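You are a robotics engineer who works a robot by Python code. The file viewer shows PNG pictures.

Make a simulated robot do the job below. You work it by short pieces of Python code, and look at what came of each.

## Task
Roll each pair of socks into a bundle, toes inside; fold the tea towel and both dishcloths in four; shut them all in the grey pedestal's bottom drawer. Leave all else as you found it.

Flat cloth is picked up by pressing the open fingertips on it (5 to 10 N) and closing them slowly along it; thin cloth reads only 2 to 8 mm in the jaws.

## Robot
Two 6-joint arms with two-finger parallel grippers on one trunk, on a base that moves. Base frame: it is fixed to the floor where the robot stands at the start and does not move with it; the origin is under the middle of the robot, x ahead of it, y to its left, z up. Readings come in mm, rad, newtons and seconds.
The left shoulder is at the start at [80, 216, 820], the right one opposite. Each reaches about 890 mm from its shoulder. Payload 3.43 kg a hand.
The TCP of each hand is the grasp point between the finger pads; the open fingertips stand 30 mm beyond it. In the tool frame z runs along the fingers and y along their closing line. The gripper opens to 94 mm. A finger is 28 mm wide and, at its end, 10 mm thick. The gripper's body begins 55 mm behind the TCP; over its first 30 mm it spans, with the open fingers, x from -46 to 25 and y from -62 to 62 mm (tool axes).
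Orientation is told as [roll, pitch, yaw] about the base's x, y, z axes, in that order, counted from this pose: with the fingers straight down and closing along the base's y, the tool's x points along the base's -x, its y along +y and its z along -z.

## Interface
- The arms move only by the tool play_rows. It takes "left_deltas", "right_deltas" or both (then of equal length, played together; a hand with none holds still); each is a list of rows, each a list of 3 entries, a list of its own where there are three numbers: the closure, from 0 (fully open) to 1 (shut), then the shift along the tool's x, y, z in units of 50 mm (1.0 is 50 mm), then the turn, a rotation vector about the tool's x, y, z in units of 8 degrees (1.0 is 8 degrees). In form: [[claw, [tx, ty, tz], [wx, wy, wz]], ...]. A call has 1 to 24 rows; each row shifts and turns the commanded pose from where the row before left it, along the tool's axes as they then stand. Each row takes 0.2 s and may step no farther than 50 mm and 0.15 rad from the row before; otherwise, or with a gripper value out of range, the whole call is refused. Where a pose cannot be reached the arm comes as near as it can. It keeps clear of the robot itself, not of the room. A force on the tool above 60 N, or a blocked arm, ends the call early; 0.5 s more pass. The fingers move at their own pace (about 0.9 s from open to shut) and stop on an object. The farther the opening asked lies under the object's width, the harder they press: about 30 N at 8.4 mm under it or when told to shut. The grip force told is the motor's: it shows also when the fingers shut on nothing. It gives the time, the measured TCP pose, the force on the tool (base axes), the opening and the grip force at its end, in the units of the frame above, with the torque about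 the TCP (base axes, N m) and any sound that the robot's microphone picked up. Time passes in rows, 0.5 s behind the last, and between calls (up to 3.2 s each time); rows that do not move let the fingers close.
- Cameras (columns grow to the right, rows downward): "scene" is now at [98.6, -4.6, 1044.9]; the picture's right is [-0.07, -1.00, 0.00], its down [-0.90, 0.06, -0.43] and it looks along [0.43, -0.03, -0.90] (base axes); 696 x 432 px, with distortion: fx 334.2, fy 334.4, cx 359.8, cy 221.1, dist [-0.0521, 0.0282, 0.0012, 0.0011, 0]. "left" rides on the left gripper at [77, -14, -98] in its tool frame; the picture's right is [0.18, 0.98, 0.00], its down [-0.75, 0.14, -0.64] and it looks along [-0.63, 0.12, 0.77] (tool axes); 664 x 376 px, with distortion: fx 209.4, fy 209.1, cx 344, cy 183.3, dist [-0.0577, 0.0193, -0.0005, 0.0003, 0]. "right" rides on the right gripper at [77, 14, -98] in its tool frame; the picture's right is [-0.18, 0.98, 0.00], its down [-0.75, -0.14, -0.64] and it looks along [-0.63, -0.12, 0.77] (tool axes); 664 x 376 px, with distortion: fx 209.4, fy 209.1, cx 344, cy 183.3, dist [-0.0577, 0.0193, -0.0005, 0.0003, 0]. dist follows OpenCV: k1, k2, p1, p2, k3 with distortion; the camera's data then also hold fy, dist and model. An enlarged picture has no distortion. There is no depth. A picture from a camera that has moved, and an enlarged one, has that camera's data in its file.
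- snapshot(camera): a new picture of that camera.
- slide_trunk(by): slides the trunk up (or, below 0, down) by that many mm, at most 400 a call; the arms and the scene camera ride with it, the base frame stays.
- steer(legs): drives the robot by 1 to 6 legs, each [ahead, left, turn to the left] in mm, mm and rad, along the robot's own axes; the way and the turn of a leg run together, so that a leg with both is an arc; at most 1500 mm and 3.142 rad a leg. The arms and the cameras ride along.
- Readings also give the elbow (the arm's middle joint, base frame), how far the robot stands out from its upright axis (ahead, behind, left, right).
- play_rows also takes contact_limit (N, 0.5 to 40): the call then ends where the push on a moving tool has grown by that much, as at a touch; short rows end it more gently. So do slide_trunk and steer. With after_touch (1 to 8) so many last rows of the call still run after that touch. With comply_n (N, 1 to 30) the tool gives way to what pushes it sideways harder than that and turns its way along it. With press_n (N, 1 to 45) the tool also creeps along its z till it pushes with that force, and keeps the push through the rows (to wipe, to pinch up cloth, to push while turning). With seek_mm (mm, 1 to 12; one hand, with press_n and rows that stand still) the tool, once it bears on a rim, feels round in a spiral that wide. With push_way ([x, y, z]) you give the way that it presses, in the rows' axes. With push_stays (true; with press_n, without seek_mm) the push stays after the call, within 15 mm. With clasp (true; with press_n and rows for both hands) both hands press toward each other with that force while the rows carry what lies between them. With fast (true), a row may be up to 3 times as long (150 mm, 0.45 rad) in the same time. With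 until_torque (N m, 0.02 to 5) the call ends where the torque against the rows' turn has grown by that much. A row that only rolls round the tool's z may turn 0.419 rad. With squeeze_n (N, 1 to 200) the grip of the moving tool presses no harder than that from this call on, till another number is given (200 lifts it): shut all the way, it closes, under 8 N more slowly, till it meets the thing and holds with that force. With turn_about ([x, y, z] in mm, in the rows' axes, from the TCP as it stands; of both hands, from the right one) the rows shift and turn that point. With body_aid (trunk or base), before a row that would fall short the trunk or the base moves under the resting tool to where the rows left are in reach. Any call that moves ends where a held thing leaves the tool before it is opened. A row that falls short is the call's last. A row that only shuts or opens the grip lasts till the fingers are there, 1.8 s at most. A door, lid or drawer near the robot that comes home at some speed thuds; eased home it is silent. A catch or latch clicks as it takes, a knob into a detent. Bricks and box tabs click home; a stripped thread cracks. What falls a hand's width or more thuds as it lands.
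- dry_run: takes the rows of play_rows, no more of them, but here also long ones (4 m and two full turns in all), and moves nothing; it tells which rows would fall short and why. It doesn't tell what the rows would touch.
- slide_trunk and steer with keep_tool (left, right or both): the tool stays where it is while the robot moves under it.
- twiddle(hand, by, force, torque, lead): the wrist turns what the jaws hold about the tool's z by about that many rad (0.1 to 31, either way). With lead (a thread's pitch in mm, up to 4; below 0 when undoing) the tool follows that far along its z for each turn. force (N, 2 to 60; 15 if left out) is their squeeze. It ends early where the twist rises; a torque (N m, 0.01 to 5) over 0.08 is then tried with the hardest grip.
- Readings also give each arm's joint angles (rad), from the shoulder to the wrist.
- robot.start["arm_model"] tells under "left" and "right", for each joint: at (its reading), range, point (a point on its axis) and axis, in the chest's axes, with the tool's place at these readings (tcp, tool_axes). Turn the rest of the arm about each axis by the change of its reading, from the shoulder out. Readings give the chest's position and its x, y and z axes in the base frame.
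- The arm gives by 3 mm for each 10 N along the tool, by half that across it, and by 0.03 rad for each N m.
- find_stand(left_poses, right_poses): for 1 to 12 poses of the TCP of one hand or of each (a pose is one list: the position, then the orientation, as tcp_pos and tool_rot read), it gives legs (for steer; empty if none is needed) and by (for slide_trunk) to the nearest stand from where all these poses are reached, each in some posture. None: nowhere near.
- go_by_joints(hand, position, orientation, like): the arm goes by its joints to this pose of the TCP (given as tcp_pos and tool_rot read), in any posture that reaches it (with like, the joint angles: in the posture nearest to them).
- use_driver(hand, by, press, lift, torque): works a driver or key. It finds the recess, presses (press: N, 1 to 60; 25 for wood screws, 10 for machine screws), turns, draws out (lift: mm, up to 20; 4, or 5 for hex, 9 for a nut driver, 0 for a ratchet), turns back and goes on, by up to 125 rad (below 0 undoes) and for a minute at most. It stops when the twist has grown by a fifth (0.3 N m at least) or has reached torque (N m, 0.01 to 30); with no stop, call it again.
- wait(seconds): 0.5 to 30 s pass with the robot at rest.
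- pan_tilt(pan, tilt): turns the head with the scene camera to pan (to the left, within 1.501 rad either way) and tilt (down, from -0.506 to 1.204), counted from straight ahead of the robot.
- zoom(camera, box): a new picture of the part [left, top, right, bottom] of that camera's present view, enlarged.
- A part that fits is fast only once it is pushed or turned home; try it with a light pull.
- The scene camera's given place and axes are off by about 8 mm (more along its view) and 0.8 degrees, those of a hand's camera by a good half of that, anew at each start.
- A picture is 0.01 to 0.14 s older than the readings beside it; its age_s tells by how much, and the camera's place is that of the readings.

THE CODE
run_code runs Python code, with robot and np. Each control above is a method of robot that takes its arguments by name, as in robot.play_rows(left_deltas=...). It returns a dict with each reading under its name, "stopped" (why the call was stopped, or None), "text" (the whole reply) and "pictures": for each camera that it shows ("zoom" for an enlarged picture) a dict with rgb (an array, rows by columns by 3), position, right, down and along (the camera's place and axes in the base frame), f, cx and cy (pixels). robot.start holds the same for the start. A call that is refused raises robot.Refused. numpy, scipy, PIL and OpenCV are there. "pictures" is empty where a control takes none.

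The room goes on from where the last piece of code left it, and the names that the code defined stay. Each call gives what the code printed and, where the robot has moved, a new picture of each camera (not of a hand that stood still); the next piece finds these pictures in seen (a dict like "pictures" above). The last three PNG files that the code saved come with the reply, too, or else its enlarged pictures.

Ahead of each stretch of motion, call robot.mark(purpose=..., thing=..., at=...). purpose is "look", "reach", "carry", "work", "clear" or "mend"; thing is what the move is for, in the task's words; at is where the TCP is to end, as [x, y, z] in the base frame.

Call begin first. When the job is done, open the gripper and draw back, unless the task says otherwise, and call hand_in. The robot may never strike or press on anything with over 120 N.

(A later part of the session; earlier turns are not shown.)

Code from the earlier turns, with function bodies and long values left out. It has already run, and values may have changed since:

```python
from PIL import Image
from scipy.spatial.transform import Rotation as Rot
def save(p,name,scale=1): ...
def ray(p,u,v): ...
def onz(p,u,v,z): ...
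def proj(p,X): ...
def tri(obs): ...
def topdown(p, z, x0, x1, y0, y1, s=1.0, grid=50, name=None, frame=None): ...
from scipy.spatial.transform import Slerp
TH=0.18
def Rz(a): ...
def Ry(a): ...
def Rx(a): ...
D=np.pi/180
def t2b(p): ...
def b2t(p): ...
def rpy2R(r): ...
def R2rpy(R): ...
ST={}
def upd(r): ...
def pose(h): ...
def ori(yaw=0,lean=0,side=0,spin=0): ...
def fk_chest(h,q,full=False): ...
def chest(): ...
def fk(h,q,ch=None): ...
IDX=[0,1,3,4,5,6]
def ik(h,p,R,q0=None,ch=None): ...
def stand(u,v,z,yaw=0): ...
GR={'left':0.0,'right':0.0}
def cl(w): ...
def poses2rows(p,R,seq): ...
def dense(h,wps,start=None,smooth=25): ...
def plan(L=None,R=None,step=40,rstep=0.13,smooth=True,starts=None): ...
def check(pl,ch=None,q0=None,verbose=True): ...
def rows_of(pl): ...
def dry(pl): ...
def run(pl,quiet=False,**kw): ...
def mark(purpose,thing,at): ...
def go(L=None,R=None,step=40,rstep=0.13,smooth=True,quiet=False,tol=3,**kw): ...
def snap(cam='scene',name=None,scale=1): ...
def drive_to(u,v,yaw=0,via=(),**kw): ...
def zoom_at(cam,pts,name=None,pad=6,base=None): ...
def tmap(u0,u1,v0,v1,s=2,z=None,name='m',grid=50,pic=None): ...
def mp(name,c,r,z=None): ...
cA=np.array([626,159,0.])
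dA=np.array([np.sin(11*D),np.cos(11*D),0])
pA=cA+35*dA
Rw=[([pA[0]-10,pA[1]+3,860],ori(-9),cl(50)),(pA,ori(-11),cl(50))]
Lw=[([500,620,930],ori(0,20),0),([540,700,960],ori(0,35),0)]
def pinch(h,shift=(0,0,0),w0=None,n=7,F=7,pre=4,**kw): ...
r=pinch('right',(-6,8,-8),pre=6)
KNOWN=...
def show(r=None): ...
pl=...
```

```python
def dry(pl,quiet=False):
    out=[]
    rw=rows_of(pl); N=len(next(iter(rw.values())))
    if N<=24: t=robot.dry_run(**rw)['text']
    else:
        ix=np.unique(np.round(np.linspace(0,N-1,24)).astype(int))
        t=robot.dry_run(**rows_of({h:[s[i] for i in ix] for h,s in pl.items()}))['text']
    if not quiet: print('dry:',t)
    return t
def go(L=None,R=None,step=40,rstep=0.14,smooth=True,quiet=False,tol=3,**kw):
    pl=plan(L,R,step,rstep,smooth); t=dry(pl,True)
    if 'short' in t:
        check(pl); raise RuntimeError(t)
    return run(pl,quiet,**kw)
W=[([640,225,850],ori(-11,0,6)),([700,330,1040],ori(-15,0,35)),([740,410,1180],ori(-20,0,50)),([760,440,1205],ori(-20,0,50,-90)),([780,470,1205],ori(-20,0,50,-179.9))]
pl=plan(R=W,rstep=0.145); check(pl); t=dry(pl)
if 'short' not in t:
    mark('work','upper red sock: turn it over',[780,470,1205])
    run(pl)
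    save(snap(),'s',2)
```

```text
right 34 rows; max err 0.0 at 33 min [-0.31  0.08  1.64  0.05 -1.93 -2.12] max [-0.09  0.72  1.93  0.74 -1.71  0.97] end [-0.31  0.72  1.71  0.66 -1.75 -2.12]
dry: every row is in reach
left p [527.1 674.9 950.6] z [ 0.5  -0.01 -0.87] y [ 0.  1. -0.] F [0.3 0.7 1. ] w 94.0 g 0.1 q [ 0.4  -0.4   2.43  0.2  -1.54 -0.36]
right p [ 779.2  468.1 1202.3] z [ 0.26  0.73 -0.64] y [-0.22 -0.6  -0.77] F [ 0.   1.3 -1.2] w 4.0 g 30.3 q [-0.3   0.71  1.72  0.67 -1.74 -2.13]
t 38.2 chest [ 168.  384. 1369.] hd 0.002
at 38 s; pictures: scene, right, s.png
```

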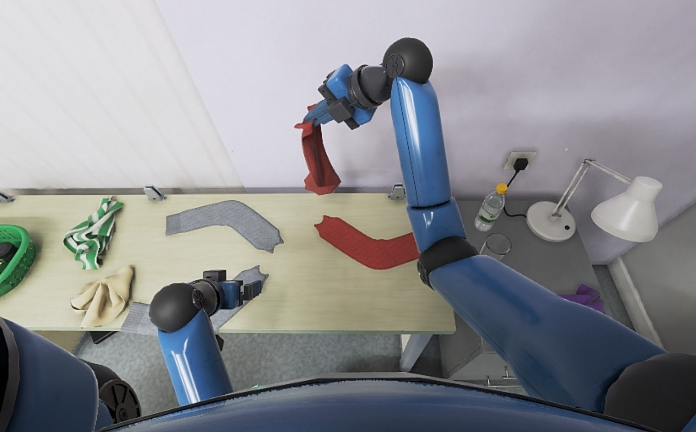

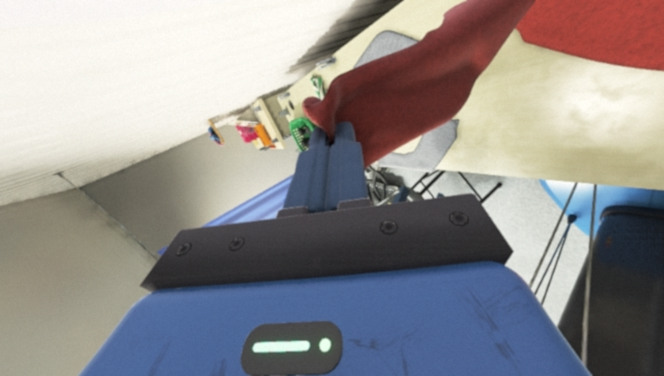

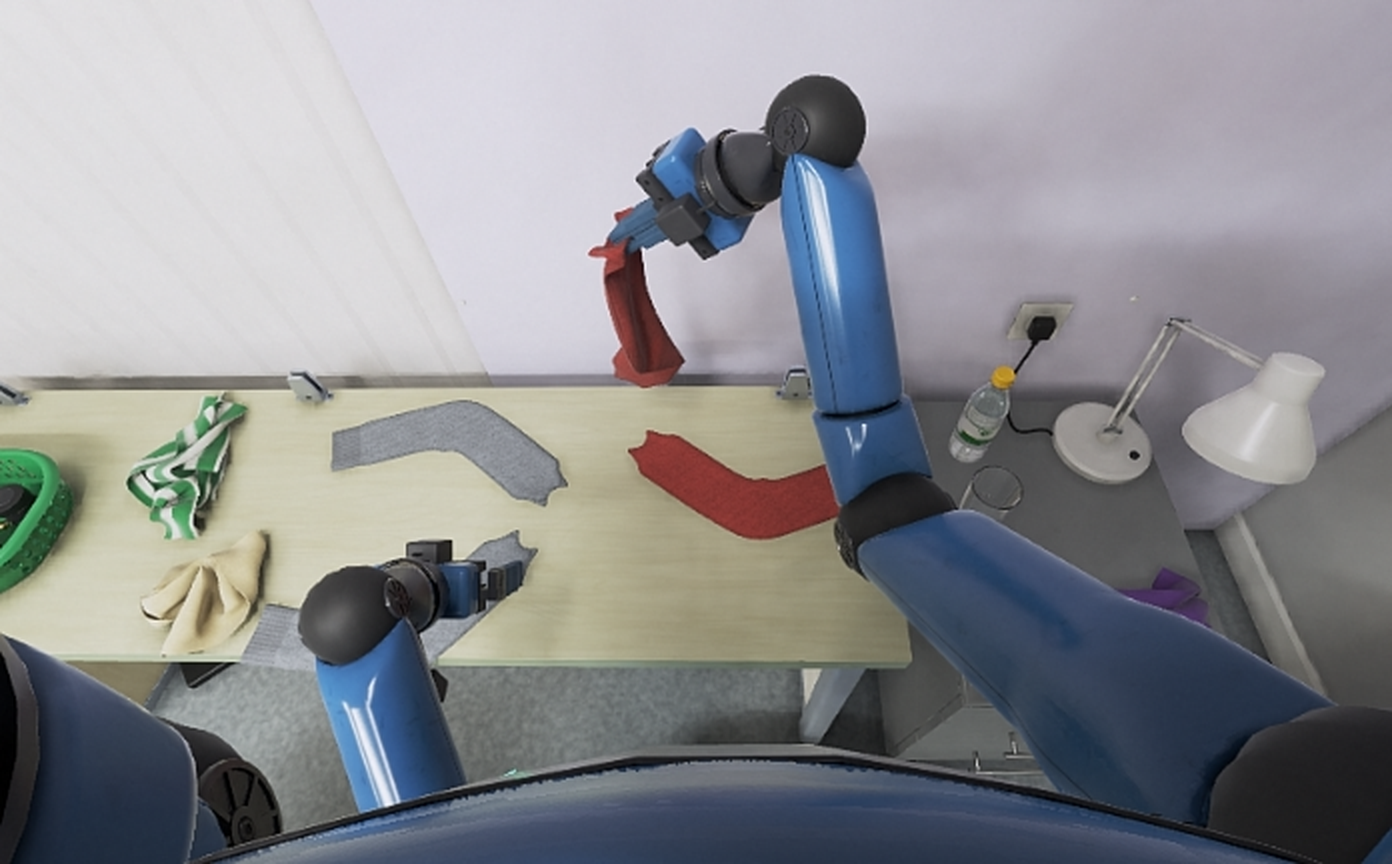

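```python
def zm(cam,box,name=None):
    z=robot.zoom(camera=cam,box=[int(b) for b in box])['pictures']['zoom']
    if name: save(z,name)
    return z
def sheet(ps,name='sheet',cols=2,W=700):
    ims=[Image.fromarray(np.asarray(p['rgb'] if isinstance(p,dict) else p).astype(np.uint8)) for p in ps]
    H=max(i.height for i in ims); W=max(i.width for i in ims); rows=(len(ims)+cols-1)//cols
    S=Image.new('RGB',(W*cols,H*rows))
    for k,i in enumerate(ims): S.paste(i,((k%cols)*W,(k//cols)*H))
    S.save(name+'.png'); print('cell',W,H,[i.size for i in ims])
a=zm('scene',[250,90,410,200]); b=snap('left'); c=zm('right',[340,140,600,300]); d=zm('right',[280,0,600,180])
sheet([a,b,c,d])
```

```text
cell 696 434 [(696, 434), (664, 376), (664, 377), (664, 377)]
at 42 s; pictures: sheet.png
```

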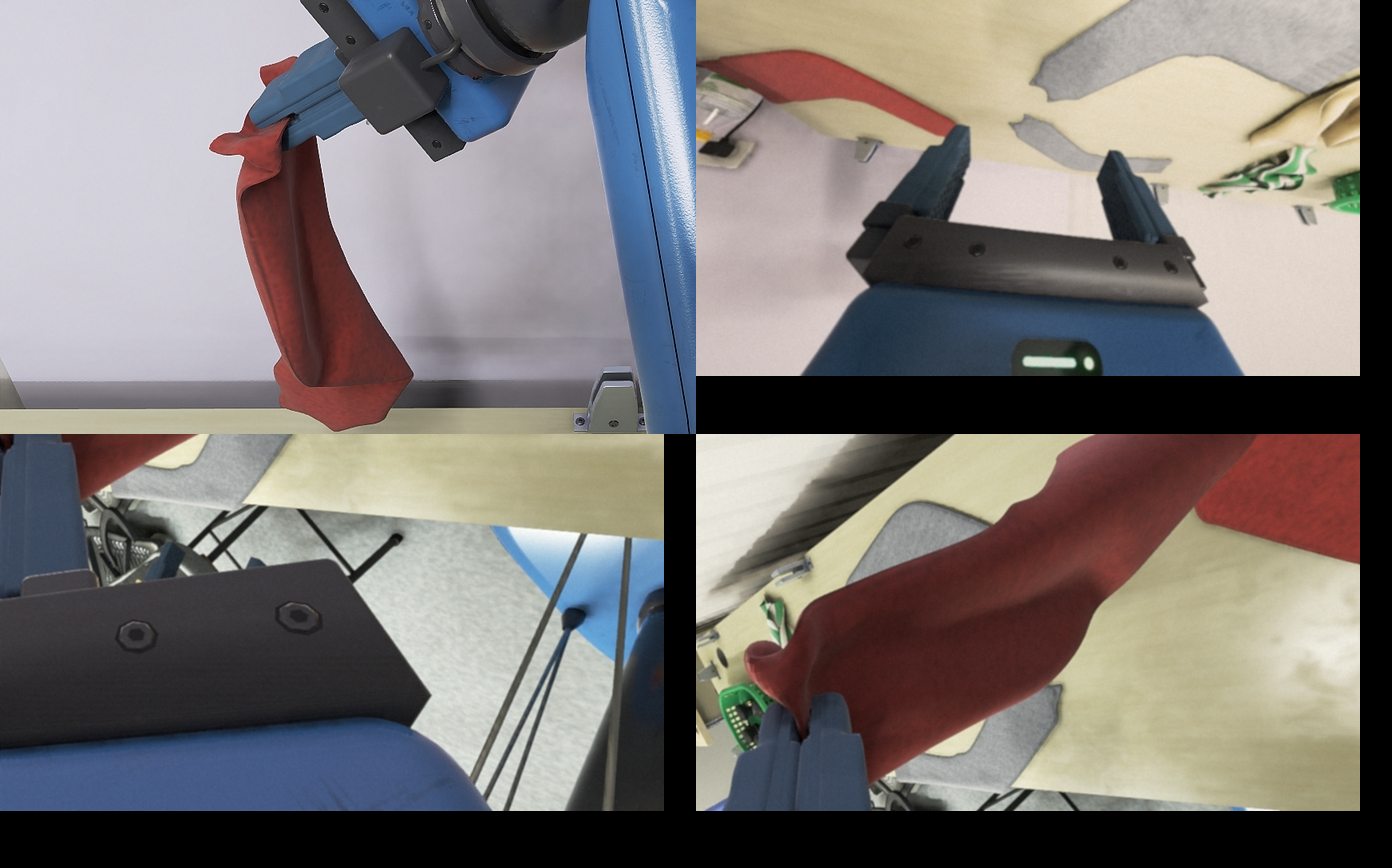

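```python
for nm,(u,v) in dict(foot=(398,106),legjoint=(352,145),leg2=(295,76),leg3=(190,118),leg3b=(230,80)).items(): print(nm,b2t(onz(c,u,v,10)).round())
for z in (100,200): print('base',z,[b2t(onz(c,u,v,z)).round() for u,v in[(495,95),(520,140),(560,185),(610,222)]])
p,R=pose('right'); tip=p+30*R[:,2]; print('tip',tip)
for nm,(u,v) in dict(heel=(412,375),inner=(312,385),toeL=(277,365),toeM=(283,405),bottom=(340,428),tipimg=(268,128)).items():
    o,d_=ray(a,u,v); o=b2t(o); d_=b2t(d_)
    print(nm,[( (o+d_*t).round(), round(float(np.linalg.norm(o+d_*t-tip)))) for t in (680,800,850,900,950)])
print(proj(a,t2b(tip)))
tmap(650,950,100,600,2,name='m1');
```

```text
foot [-44. 931.  10.]
legjoint [-209. 1069.   10.]
leg2 [  26. 1202.   10.]
leg3 [-225. 1701.   10.]
leg3b [ -13. 1447.   10.]
base 100 [array([ 76., 706., 100.]), array([-34., 669., 100.]), array([-138.,  609.,  100.]), array([-212.,  537.,  100.])]
base 200 [array([140., 677., 200.]), array([ 40., 643., 200.]), array([-55., 587., 200.]), array([-122.,  522.,  200.])]
tip [ 786.979  489.855 1183.209]
heel [(array([ 703.,  415., 1075.]), 156), (array([778., 420., 982.]), 213), (array([810., 422., 943.]), 250), (array([841., 425., 904.]), 291), (array([872., 427., 866.]), 335)]
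inner [(array([ 696.,  466., 1075.]), 143), (array([770., 481., 982.]), 202), (array([801., 487., 943.]), 240), (array([832., 493., 904.]), 282), (array([863., 499., 865.]), 327)]
toeL [(array([ 703.,  484., 1084.]), 131), (array([778., 502., 992.]), 192), (array([809., 509., 954.]), 232), (array([840., 516., 915.]), 274), (array([872., 524., 877.]), 319)]
toeM [(array([ 687.,  481., 1071.]), 151), (array([759., 498., 976.]), 209), (array([789., 506., 937.]), 247), (array([819., 513., 898.]), 288), (array([850., 520., 859.]), 332)]
bottom [(array([ 679.,  452., 1061.]), 167), (array([751., 464., 965.]), 223), (array([780., 469., 925.]), 259), (array([810., 474., 885.]), 300), (array([839., 479., 845.]), 343)]
tipimg [(array([ 786.,  486., 1166.]), 18), (array([ 876.,  503., 1089.]), 131), (array([ 914.,  511., 1056.]), 181), (array([ 951.,  518., 1024.]), 231), (array([989., 526., 992.]), 280)]
[[254.846  98.874]]
at 42 s; pictures: m1.png
```

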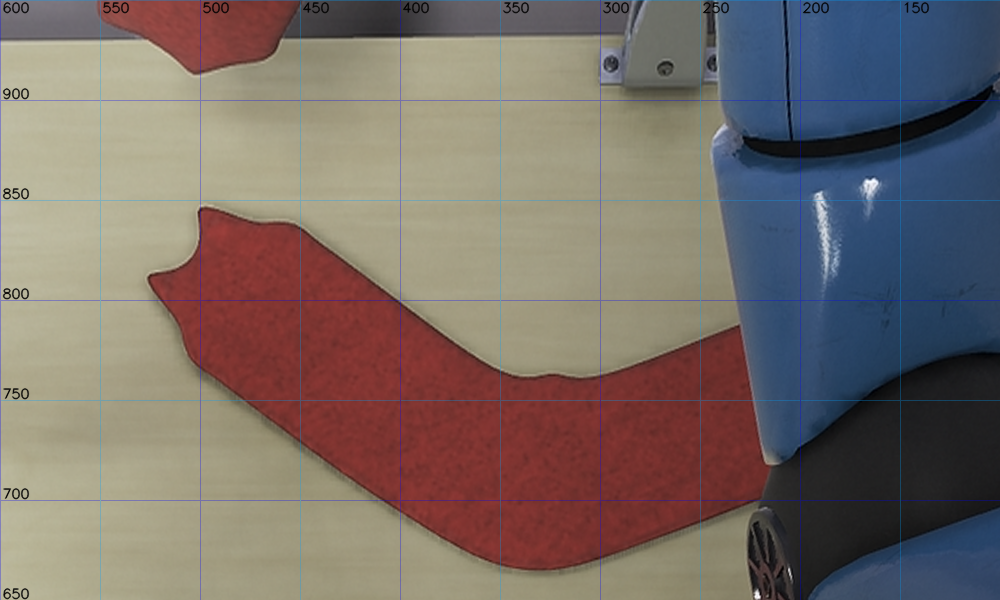

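```python
def tipw(p,R,g=None): return (np.array(p,float)-30*R[:,2],R,g)
W=[tipw([765,503,1090],ori(-22,0,45,180)),tipw([755,490,1055],ori(-22,0,42,180)),tipw([720,345,902],ori(-15,0,28,180))]
mark('carry','upper red sock onto its mate',W[-1][0])
pl=plan(R=W,step=25); check(pl)
go(R=W,step=25)
tmap(600,950,100,600,2,name='m1');
save(snap('left'),'l',1)
```

```text
right 14 rows; max err 0.0 at 0 min [-0.37  0.29  1.64  0.45 -1.73 -2.61] max [-0.15  0.67  1.73  0.64 -1.65 -2.14] end [-0.15  0.29  1.64  0.45 -1.7  -2.61]
left p [527.2 674.7 950.4] z [ 0.5  -0.   -0.87] y [ 0.  1. -0.] F [0.3 0.6 1.1] w 94.0 g 0.1 q [ 0.4  -0.4   2.43  0.2  -1.54 -0.36]
right p [715.6 330.6 929.2] z [ 0.12  0.45 -0.89] y [-0.23 -0.85 -0.46] F [ 2.2 -0.  -0.2] w 4.0 g 29.9 q [-0.15  0.28  1.65  0.44 -1.71 -2.61]
t 45.7 chest [ 168.  384. 1369.] hd 0.002
at 47 s; pictures: scene, right, m1.png, l.png
```

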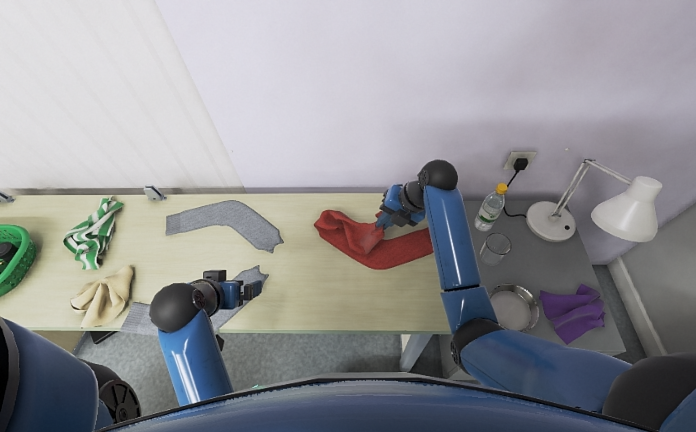

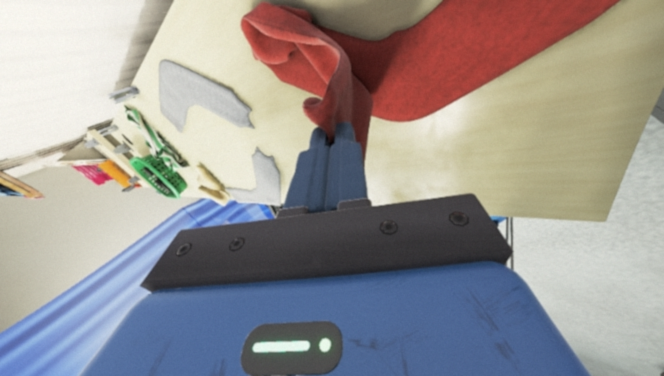

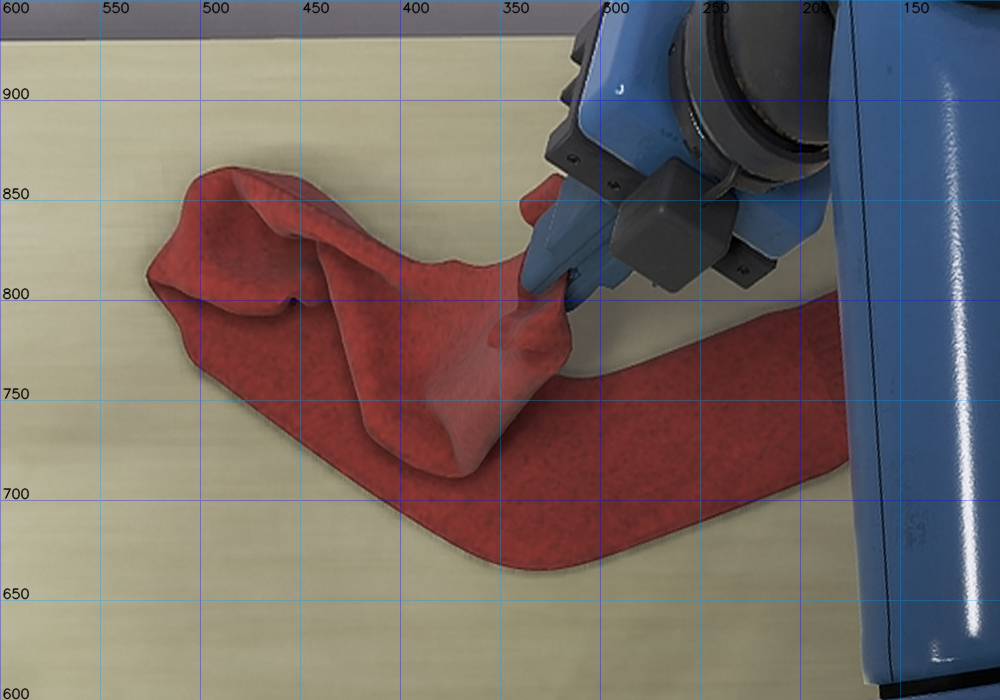

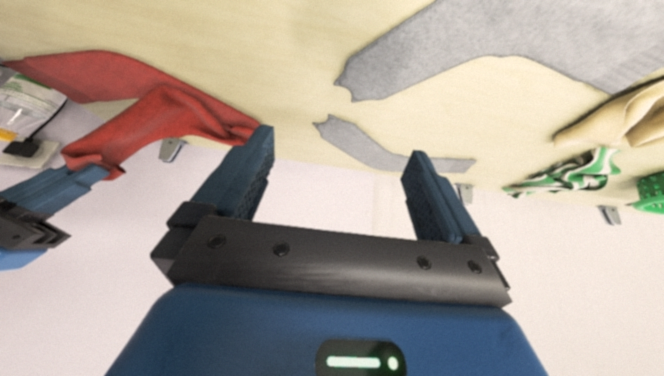

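```python
a=zm('scene',[300,195,410,270]); b=zm('left',[50,40,290,180]); c=zm('right',[210,0,450,140])
sheet([a,b,c])
```

```text
cell 696 434 [(696, 434), (664, 377), (664, 377)]
at 50 s; pictures: sheet.png
```

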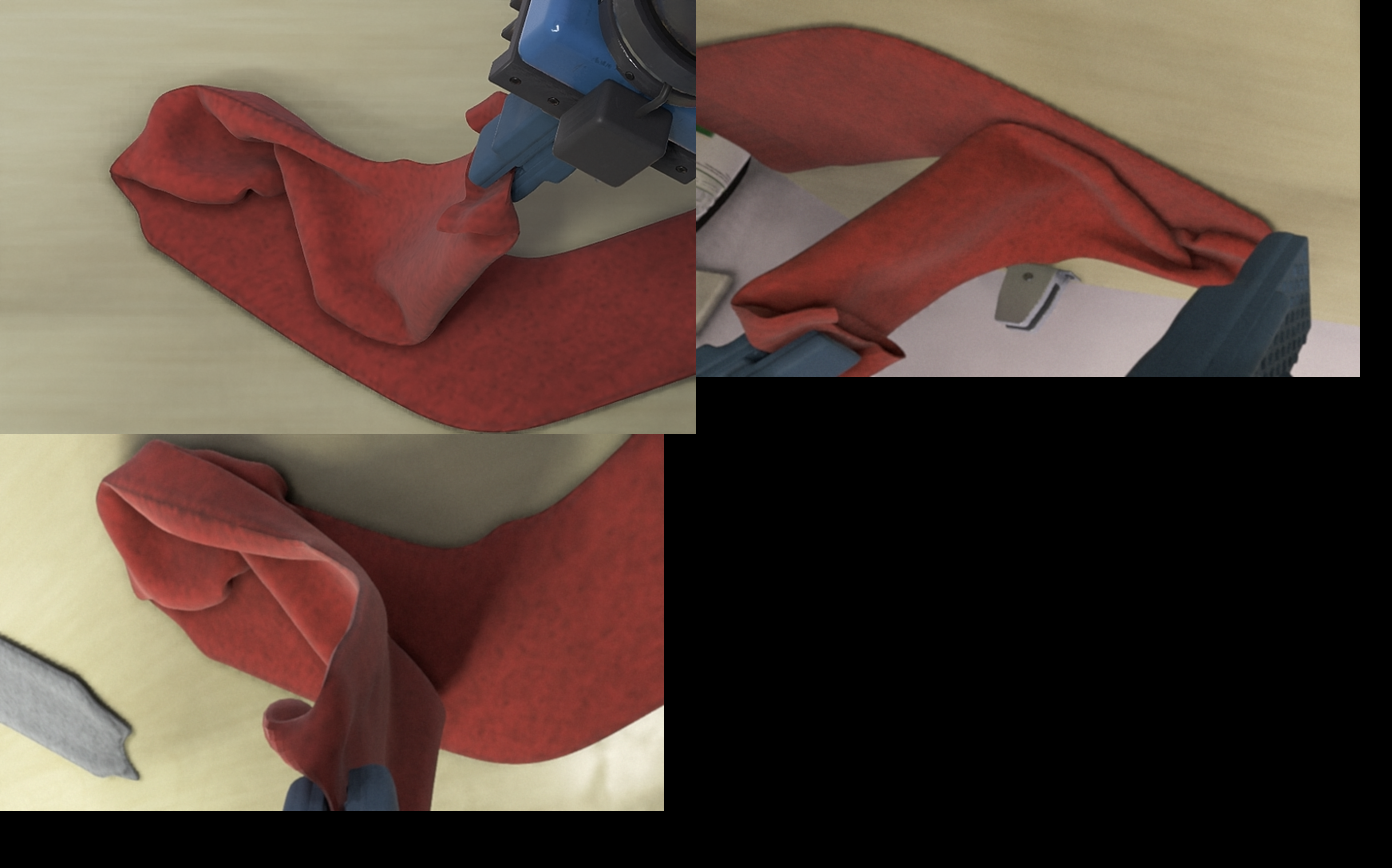

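```python
W=[tipw([730,280,850],ori(-12,0,24,180)),tipw([758,215,785],ori(-12,0,18,180))]
pl=plan(R=W,step=25); check(pl)
mark('carry','upper red sock onto its mate',W[-1][0])
go(R=W,step=25)
tmap(600,950,100,600,2,name='m1');
```

```text
right 8 rows; max err 0.0 at 7 min [-0.12  0.29  1.14  0.31 -1.7  -3.  ] max [ 0.05  0.41  1.61  0.44 -1.5  -2.67] end [ 0.05  0.41  1.14  0.31 -1.5  -3.  ]
left p [527.3 674.4 950.5] z [ 0.5  -0.   -0.87] y [ 0.  1. -0.] F [0.4 0.5 1. ] w 94.0 g 0.0 q [ 0.4  -0.4   2.43  0.2  -1.54 -0.36]
right p [757.  205.4 813.3] z [ 0.06  0.31 -0.95] y [-0.2  -0.93 -0.31] F [-0.2  2.3  1.2] w 4.0 g 29.9 q [ 0.06  0.41  1.14  0.31 -1.5  -3.  ]
t 52.6 chest [ 168.  383. 1369.] hd 0.002
at 53 s; pictures: scene, right, m1.png
```

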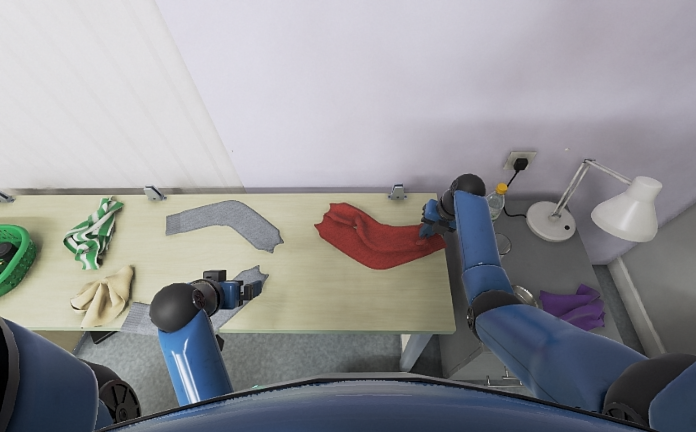

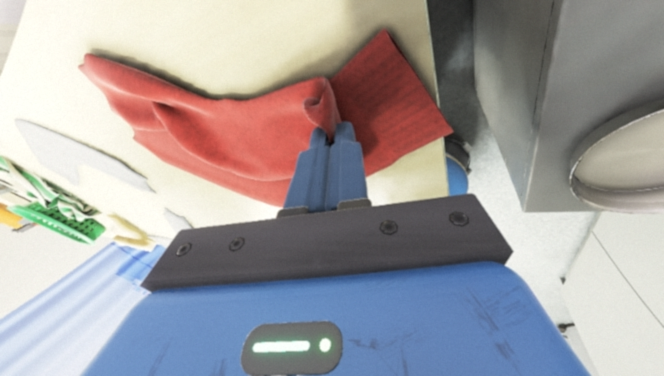

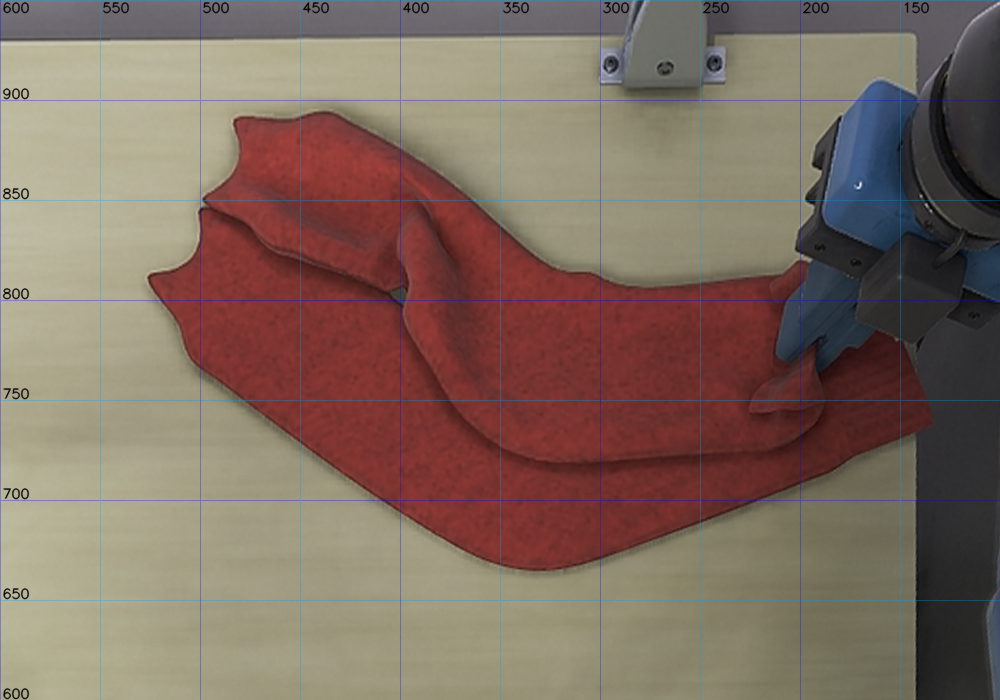

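```python
p,R=pose('right')
W=[(p+[0,0,-8],R,cl(45)),(p+[3,-8,0],R,cl(50)),(p+[5,-30,30],R,cl(50)),([765,170,880],ori(-12,0,8,180+30),cl(60)),([760,180,890],ori(-70,0,0,0),cl(70))]
pl=plan(R=W,step=[4,4,20,40,40],rstep=0.145); check(pl)
mark('clear','upper red sock',W[-1][0])
go(R=W,step=[4,4,20,40,40],rstep=0.145)
tmap(600,950,100,600,2,name='m1'); tmap(650,900,100,350,3,name='mr',pic=snap('right'),z=753);
```

```text
right 29 rows; max err 241.6 at 25 min [-0.33  0.42  0.03 -2.86 -1.78 -3.  ] max [ 0.11  1.08  1.31  0.31  1.37 -1.8 ] end [ 0.08  1.08  0.03 -2.86  1.37 -2.09]
right 29 rows; max err 241.6 at 25 min [-0.33  0.42  0.03 -2.86 -1.78 -3.  ] max [ 0.11  1.08  1.31  0.31  1.37 -1.8 ] end [ 0.08  1.08  0.03 -2.86  1.37 -2.09]
Traceback (most recent call last):
  File "code23", line 6, in <module>
    go(R=W,step=[4,4,20,40,40],rstep=0.145)
    ~~^^^^^^^^^^^^^^^^^^^^^^^^^^^^^^^^^^^^^
  File "code17", line 14, in go
    check(pl); raise RuntimeError(t)
               ^^^^^^^^^^^^^^^^^^^^^
RuntimeError: right hand would fall short: row 13, 14, 15, 16, 17, 18, 19, 20, 21, 22, 23, 24 (row 13: joint 6 at its end (1 is at the shoulder); short by 2.0 mm and 0.192 rad; another posture of the arm reaches the last pose; with body_aid the robot looks for a place from which the rows are in reach)
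at 53 s; pictures: scene
```

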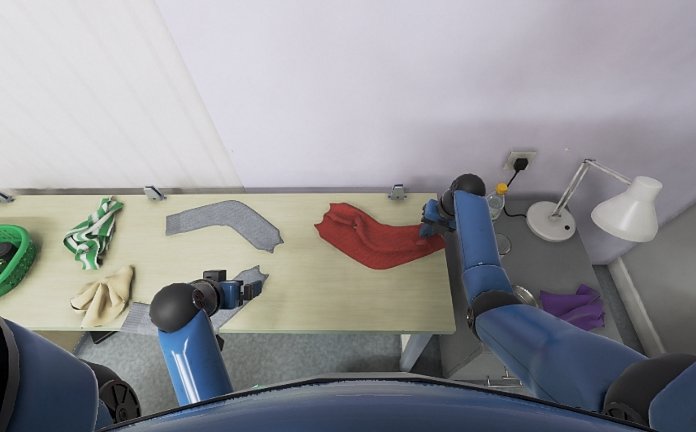

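```python
p,R=pose('right')
W=[(p+[0,0,-8],R,cl(45)),(p+[3,-8,0],R,cl(50)),(p+[3,-28,28],ori(-17,0,16,180),cl(50)),([765,180,870],ori(120),cl(70))]
pl=plan(R=W,step=[4,4,20,40],rstep=0.145); check(pl)
mark('clear','upper red sock',W[-1][0])
go(R=W,step=[4,4,20,40],rstep=0.145)
tmap(600,950,100,600,2,name='m1'); tmap(650,900,100,350,3,name='mr',pic=snap('right'),z=753);
```

```text
right 13 rows; max err 2.4 at 4 min [-0.02  0.41  1.11 -0.   -1.73 -3.  ] max [ 0.09  0.47  1.29  0.31 -1.48 -2.07] end [-0.02  0.47  1.26 -0.   -1.73 -2.07]
left p [527.1 674.5 950.5] z [ 0.5  -0.   -0.87] y [ 0.  1. -0.] F [0.3 0.6 1. ] w 94.0 g 0.1 q [ 0.4  -0.4   2.43  0.2  -1.54 -0.36]
right p [765.4 180.4 870. ] z [ 0. -0. -1.] y [-0.87 -0.5  -0.  ] F [-1.3  2.6 -0.9] w 69.8 g 0.0 q [-0.02  0.47  1.25 -0.   -1.72 -2.07]
t 56.5 chest [ 168.  384. 1369.] hd 0.002
at 56 s; pictures: scene, right, m1.png, mr.png
```

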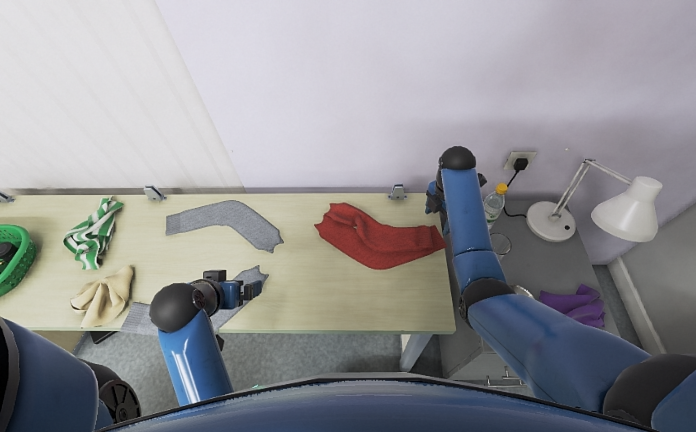

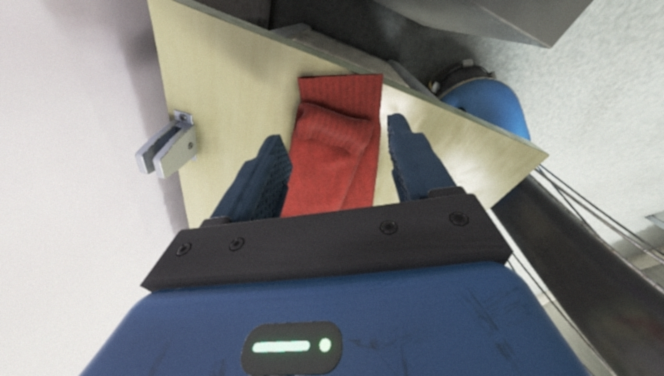

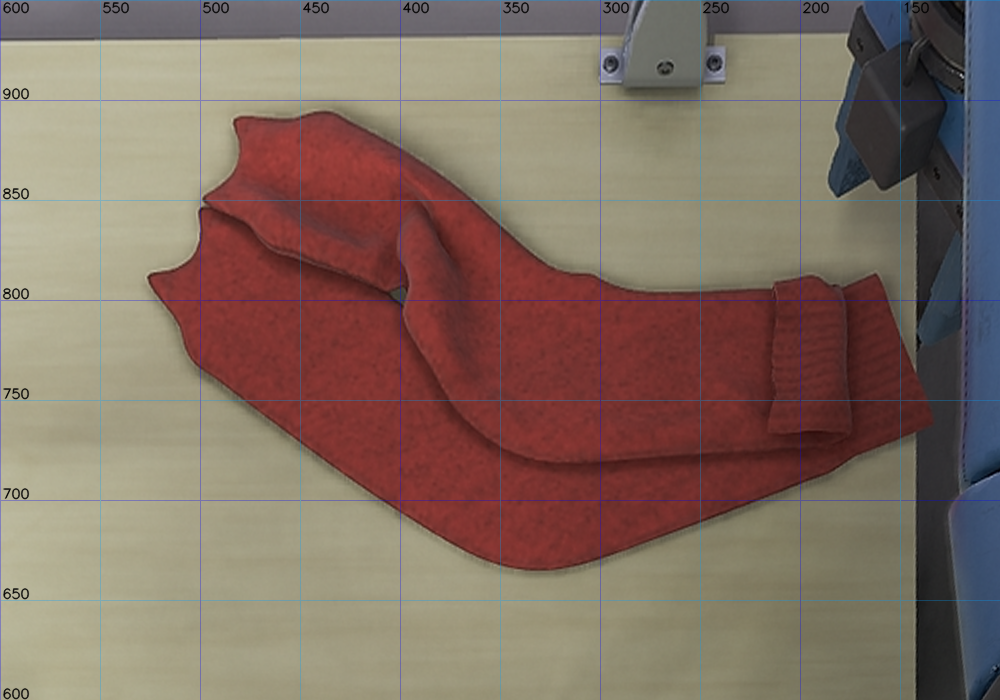

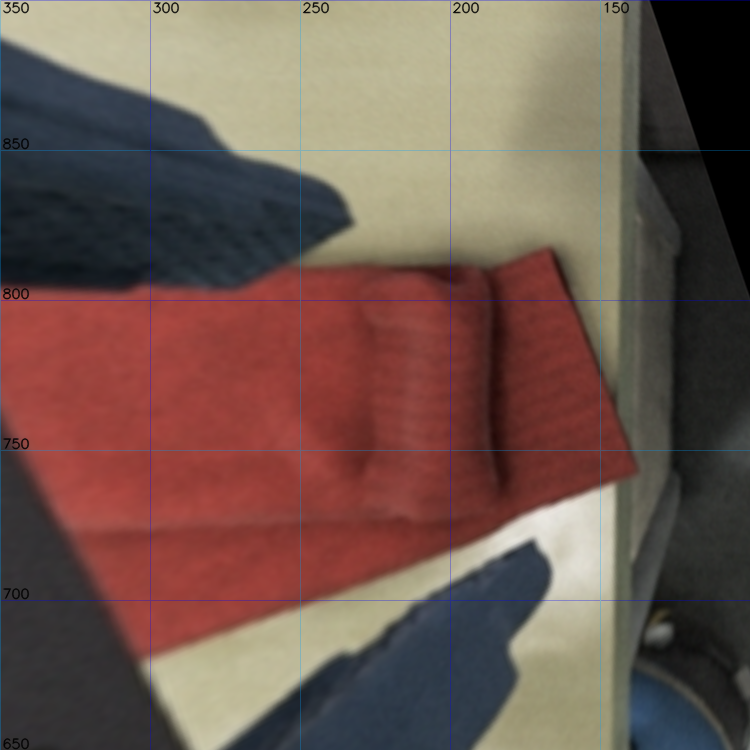

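```python
W=[([766,195,830],ori(160),cl(64)),([767,200,796],ori(169),cl(64))]
mark('reach','both red cuffs',[767,200,783])
pl=plan(R=W,step=20); check(pl)
go(R=W,step=20,quiet=True)
r=pinch('right',(0,0,-6),pre=5,n=8,F=8)
a=zm('right',[200,0,520,181]); b=zm('scene',[380,190,490,270]); sheet([a,b])
```

```text
right 8 rows; max err 0.0 at 7 min [-0.06  0.47  0.97 -0.   -1.7  -2.89] max [-0.02  0.5   1.23  0.   -1.47 -2.18] end [-0.06  0.5   0.97  0.   -1.47 -2.89]
left p [526.  674.9 950.8] z [ 0.5  -0.   -0.87] y [ 0.  1. -0.] F [0.1 0.9 1.1] w 94.0 g 0.1 q [ 0.4  -0.4   2.43  0.2  -1.54 -0.36]
right p [767.7 201.3 783.7] z [ 0.  0. -1.] y [-0.19 -0.98 -0.  ] F [0.1 2.8 8.7] w 7.5 g 26.4 q [-0.06  0.52  0.9   0.   -1.41 -2.9 ]
t 62.3 chest [ 166.  384. 1369.] hd 0.002
cell 696 434 [(664, 377), (696, 434)]
at 62 s; pictures: scene, right, sheet.png
```

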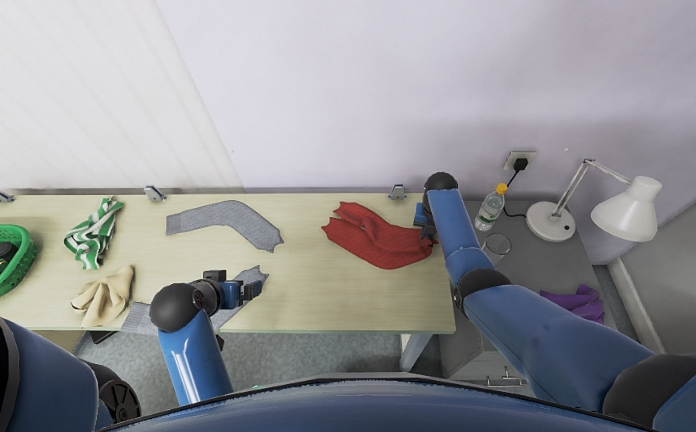

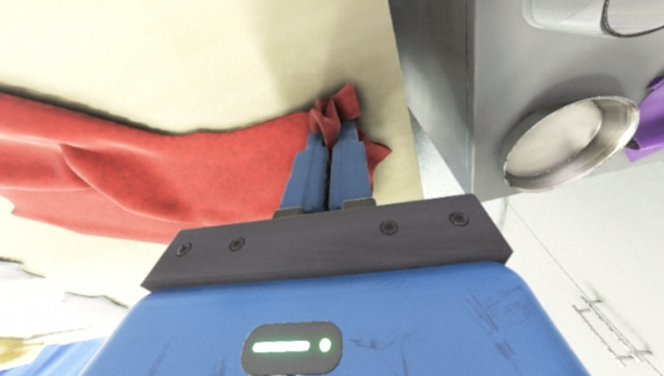

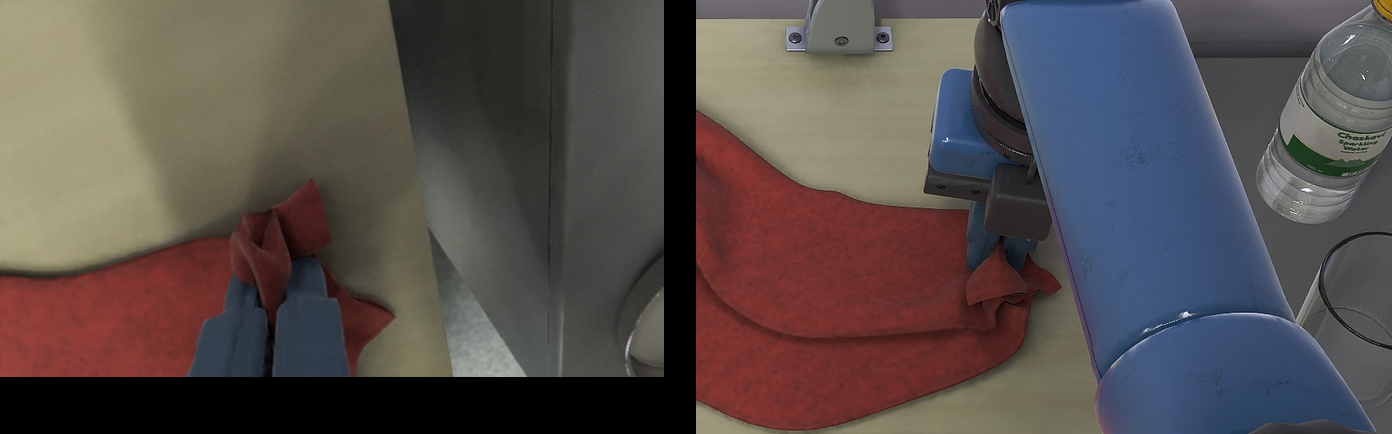

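```python
def q7(*a): q=np.zeros(7); q[IDX]=a; return q
def jseq(h,qs,N,g=None,ts=None):
    qs=np.array(qs); ts=np.linspace(0,1,len(qs)) if ts is None else np.array(ts)
    out=[]
    for t in np.arange(1,N+1)/N:
        q=np.array([np.interp(t,ts,qs[:,k]) for k in range(7)]); p,R=fk(h,q); out.append((p,R,GR[h] if g is None else g))
    return out
def maxstep(h,seq):
    rw=poses2rows(*pose(h),seq); return max(np.linalg.norm(r[1])*50 for r in rw).round(1),max(np.linalg.norm(r[2])*8*D for r in rw).round(3)
def resample(seq,h,N):
    p,R=pose(h); P=np.array([p]+[s[0] for s in seq]); Rs=Rot.from_matrix(np.array([R]+[s[1] for s in seq])); T=np.linspace(0,1,len(P)); sl=Slerp(T,Rs)
    return [(np.array([np.interp(t,T,P[:,k]) for k in range(3)]),sl(t).as_matrix(),seq[min(len(seq)-1,int(np.ceil(t*len(seq)-1e-9))-1)][2]) for t in np.arange(1,N+1)/N]
WR=[([765,225,860],ori(169,0,-5)),([750,330,1080],ori(150,0,0)@np.eye(3),None)]
WR=[([768,222,860],ori(-11,0,8,180)),([755,330,1080],ori(-15,0,40,180+25*-1*-1*0)),([735,385,1230],ori(-20,0,62,-130)),([720,400,1300],ori(-20,0,75,-60)),([705,405,1335],ori(-20,0,80,0))]
plR=plan(R=WR,rstep=0.135); check(plR)
qL=np.array(ST['left_joint angles'])
qa=q7(0.1,-0.42,1.95,-0.4,-0.55,-0.7); qb=q7(-0.05,-0.5,1.8,-2.72,-0.28,-2.92)
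N=48
sL=jseq('left',[qL,qa,qb],N,0.0,[0,0.22,1]); print(maxstep('left',sL))
for s in sL[::4]+[sL[-1]]: print(s[0].round(),s[1][:,2].round(2))
pl={'left':sL,'right':resample(plR['right'],'right',N)}; print(maxstep('right',pl['right'])); dry(pl);
```

```text
right 33 rows; max err 0.0 at 0 min [-0.11  0.45  1.08  0.07 -1.89 -2.9 ] max [-0.04  0.6   2.15  1.08 -1.54  1.22] end [-0.11  0.6   2.15  1.07 -1.56  1.22]
(np.float64(16.9), np.float64(0.122))
[536. 682. 940.] [ 0.52  0.05 -0.85]
[572. 703. 903.] [ 0.62  0.24 -0.75]
[602. 694. 877.] [ 0.75  0.31 -0.58]
[609. 689. 871.] [ 0.81  0.34 -0.48]
[607. 700. 880.] [ 0.82  0.41 -0.4 ]
[606. 704. 891.] [ 0.83  0.45 -0.32]
[607. 702. 902.] [ 0.86  0.46 -0.23]
[608. 694. 912.] [ 0.89  0.43 -0.15]
[609. 681. 920.] [ 0.92  0.38 -0.08]
[610. 664. 924.] [ 0.95  0.31 -0.03]
[610. 644. 923.] [ 0.97  0.23 -0.01]
[607. 623. 918.] [ 0.99  0.14 -0.  ]
[605. 607. 911.] [ 1.    0.07 -0.01]
(np.float64(27.1), np.float64(0.091))
dry: every row is in reach
at 62 s; pictures: scene
```

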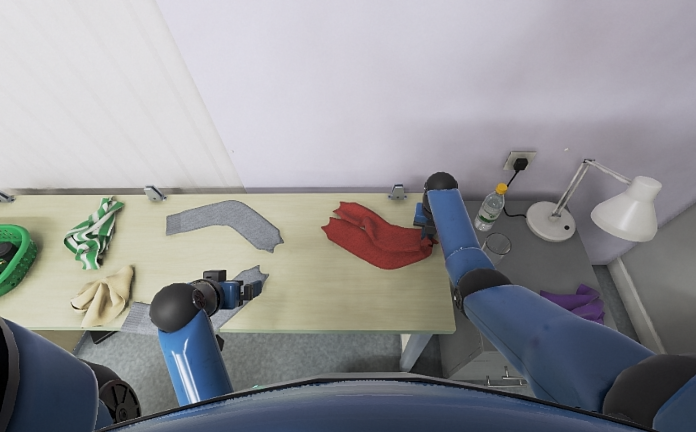

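```python
qa=q7(0.15,-0.42,2.36,0.0,-0.95,-1.5); qb=q7(-0.1,-0.55,2.42,0.0,-0.42,-2.9)
N=33
sL=jseq('left',[qL,qa,qb],N,0.0,[0,0.45,1]); print(maxstep('left',sL))
for s in sL[::4]+[sL[-1]]: print(s[0].round(),s[1][:,2].round(2))
pl={'left':sL,'right':resample(plR['right'],'right',N)}; print(maxstep('right',pl['right'])); t=dry(pl)
if 'short' not in t:
    mark('work','red pair: lift by the cuffs',[705,405,1335])
    run(pl)
    a=zm('scene',[170,20,490,300]); b=snap('left'); c=snap('right'); sheet([a,b,c])
```

```text
(np.float64(7.2), np.float64(0.099))
[532. 675. 952.] [ 0.53  0.01 -0.85]
[556. 674. 959.] [ 0.62  0.07 -0.78]
[579. 670. 970.] [ 0.71  0.11 -0.7 ]
[599. 662. 984.] [ 0.79  0.13 -0.6 ]
[ 610.  646. 1000.] [ 0.86  0.11 -0.5 ]
[ 613.  626. 1017.] [ 0.91  0.06 -0.41]
[ 613.  606. 1036.] [ 0.95  0.01 -0.32]
[ 610.  585. 1055.] [ 0.97 -0.04 -0.22]
[ 604.  566. 1075.] [ 0.99 -0.09 -0.12]
[ 604.  566. 1075.] [ 0.99 -0.09 -0.12]
(np.float64(39.4), np.float64(0.133))
dry: every row is in reach
left p [ 604.4  565.5 1074.2] z [ 0.99 -0.09 -0.12] y [-0.06 -0.97  0.24] F [-3.   3.7  0.5] w 94.0 g 0.0 q [-0.11 -0.55  2.42 -0.04 -0.41 -2.86]
right p [ 705.9  405.9 1329.4] z [ 0.34  0.92 -0.17] y [0.06 0.16 0.98] F [ 0.2 -3.  -3.2] w 6.5 g 22.7 q [-0.12  0.59  2.15  1.07 -1.55  1.21]
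t 69.9 chest [ 167.  384. 1369.] hd 0.002
cell 696 434 [(696, 434), (664, 376), (664, 376)]
at 70 s; pictures: scene, right, left, sheet.png
```

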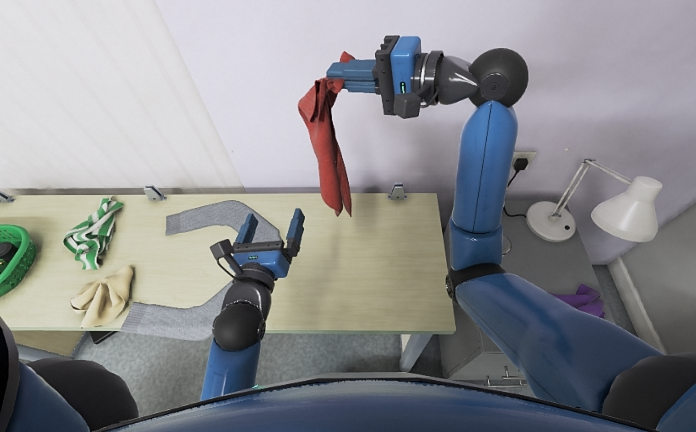

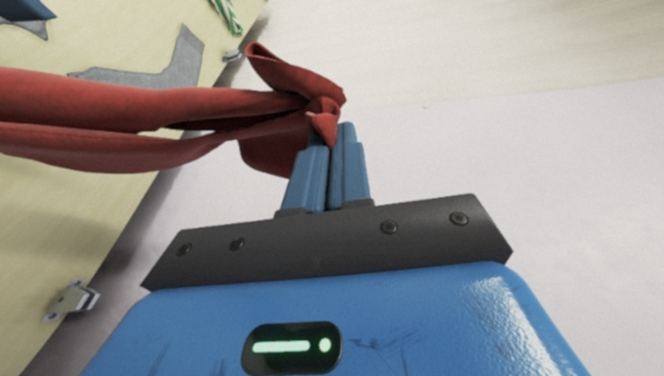

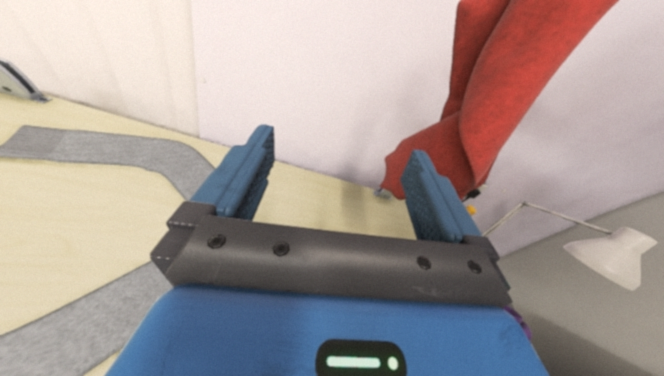

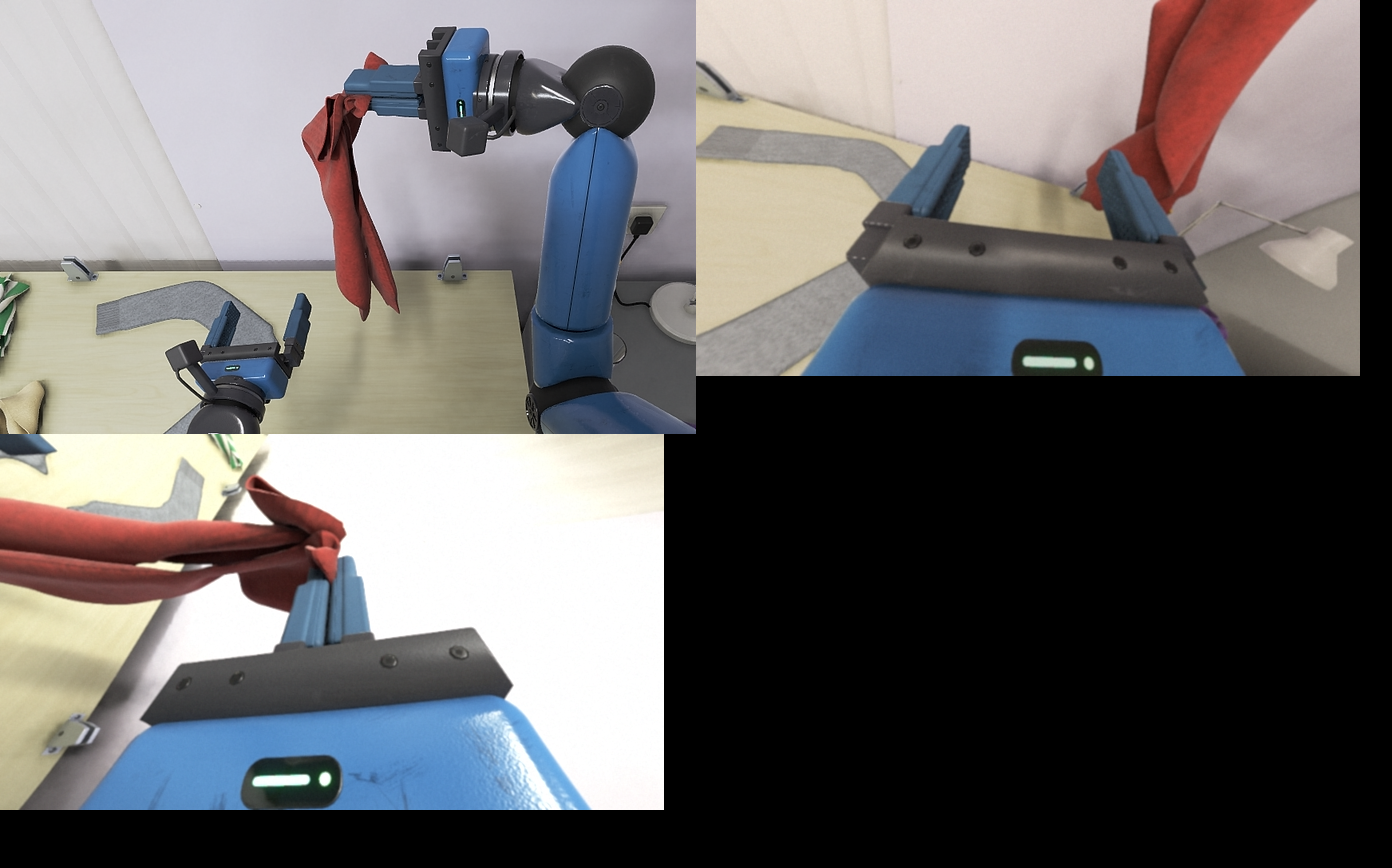

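```python
a=zm('scene',[280,140,400,230]); b=zm('left',[340,90,560,230]); c=zm('right',[0,40,360,240]); d=zm('left',[340,0,664,230]); sheet([a,b,c,d])
```

```text
cell 696 434 [(696, 434), (664, 377), (664, 377), (664, 377)]
at 74 s; pictures: sheet.png
```

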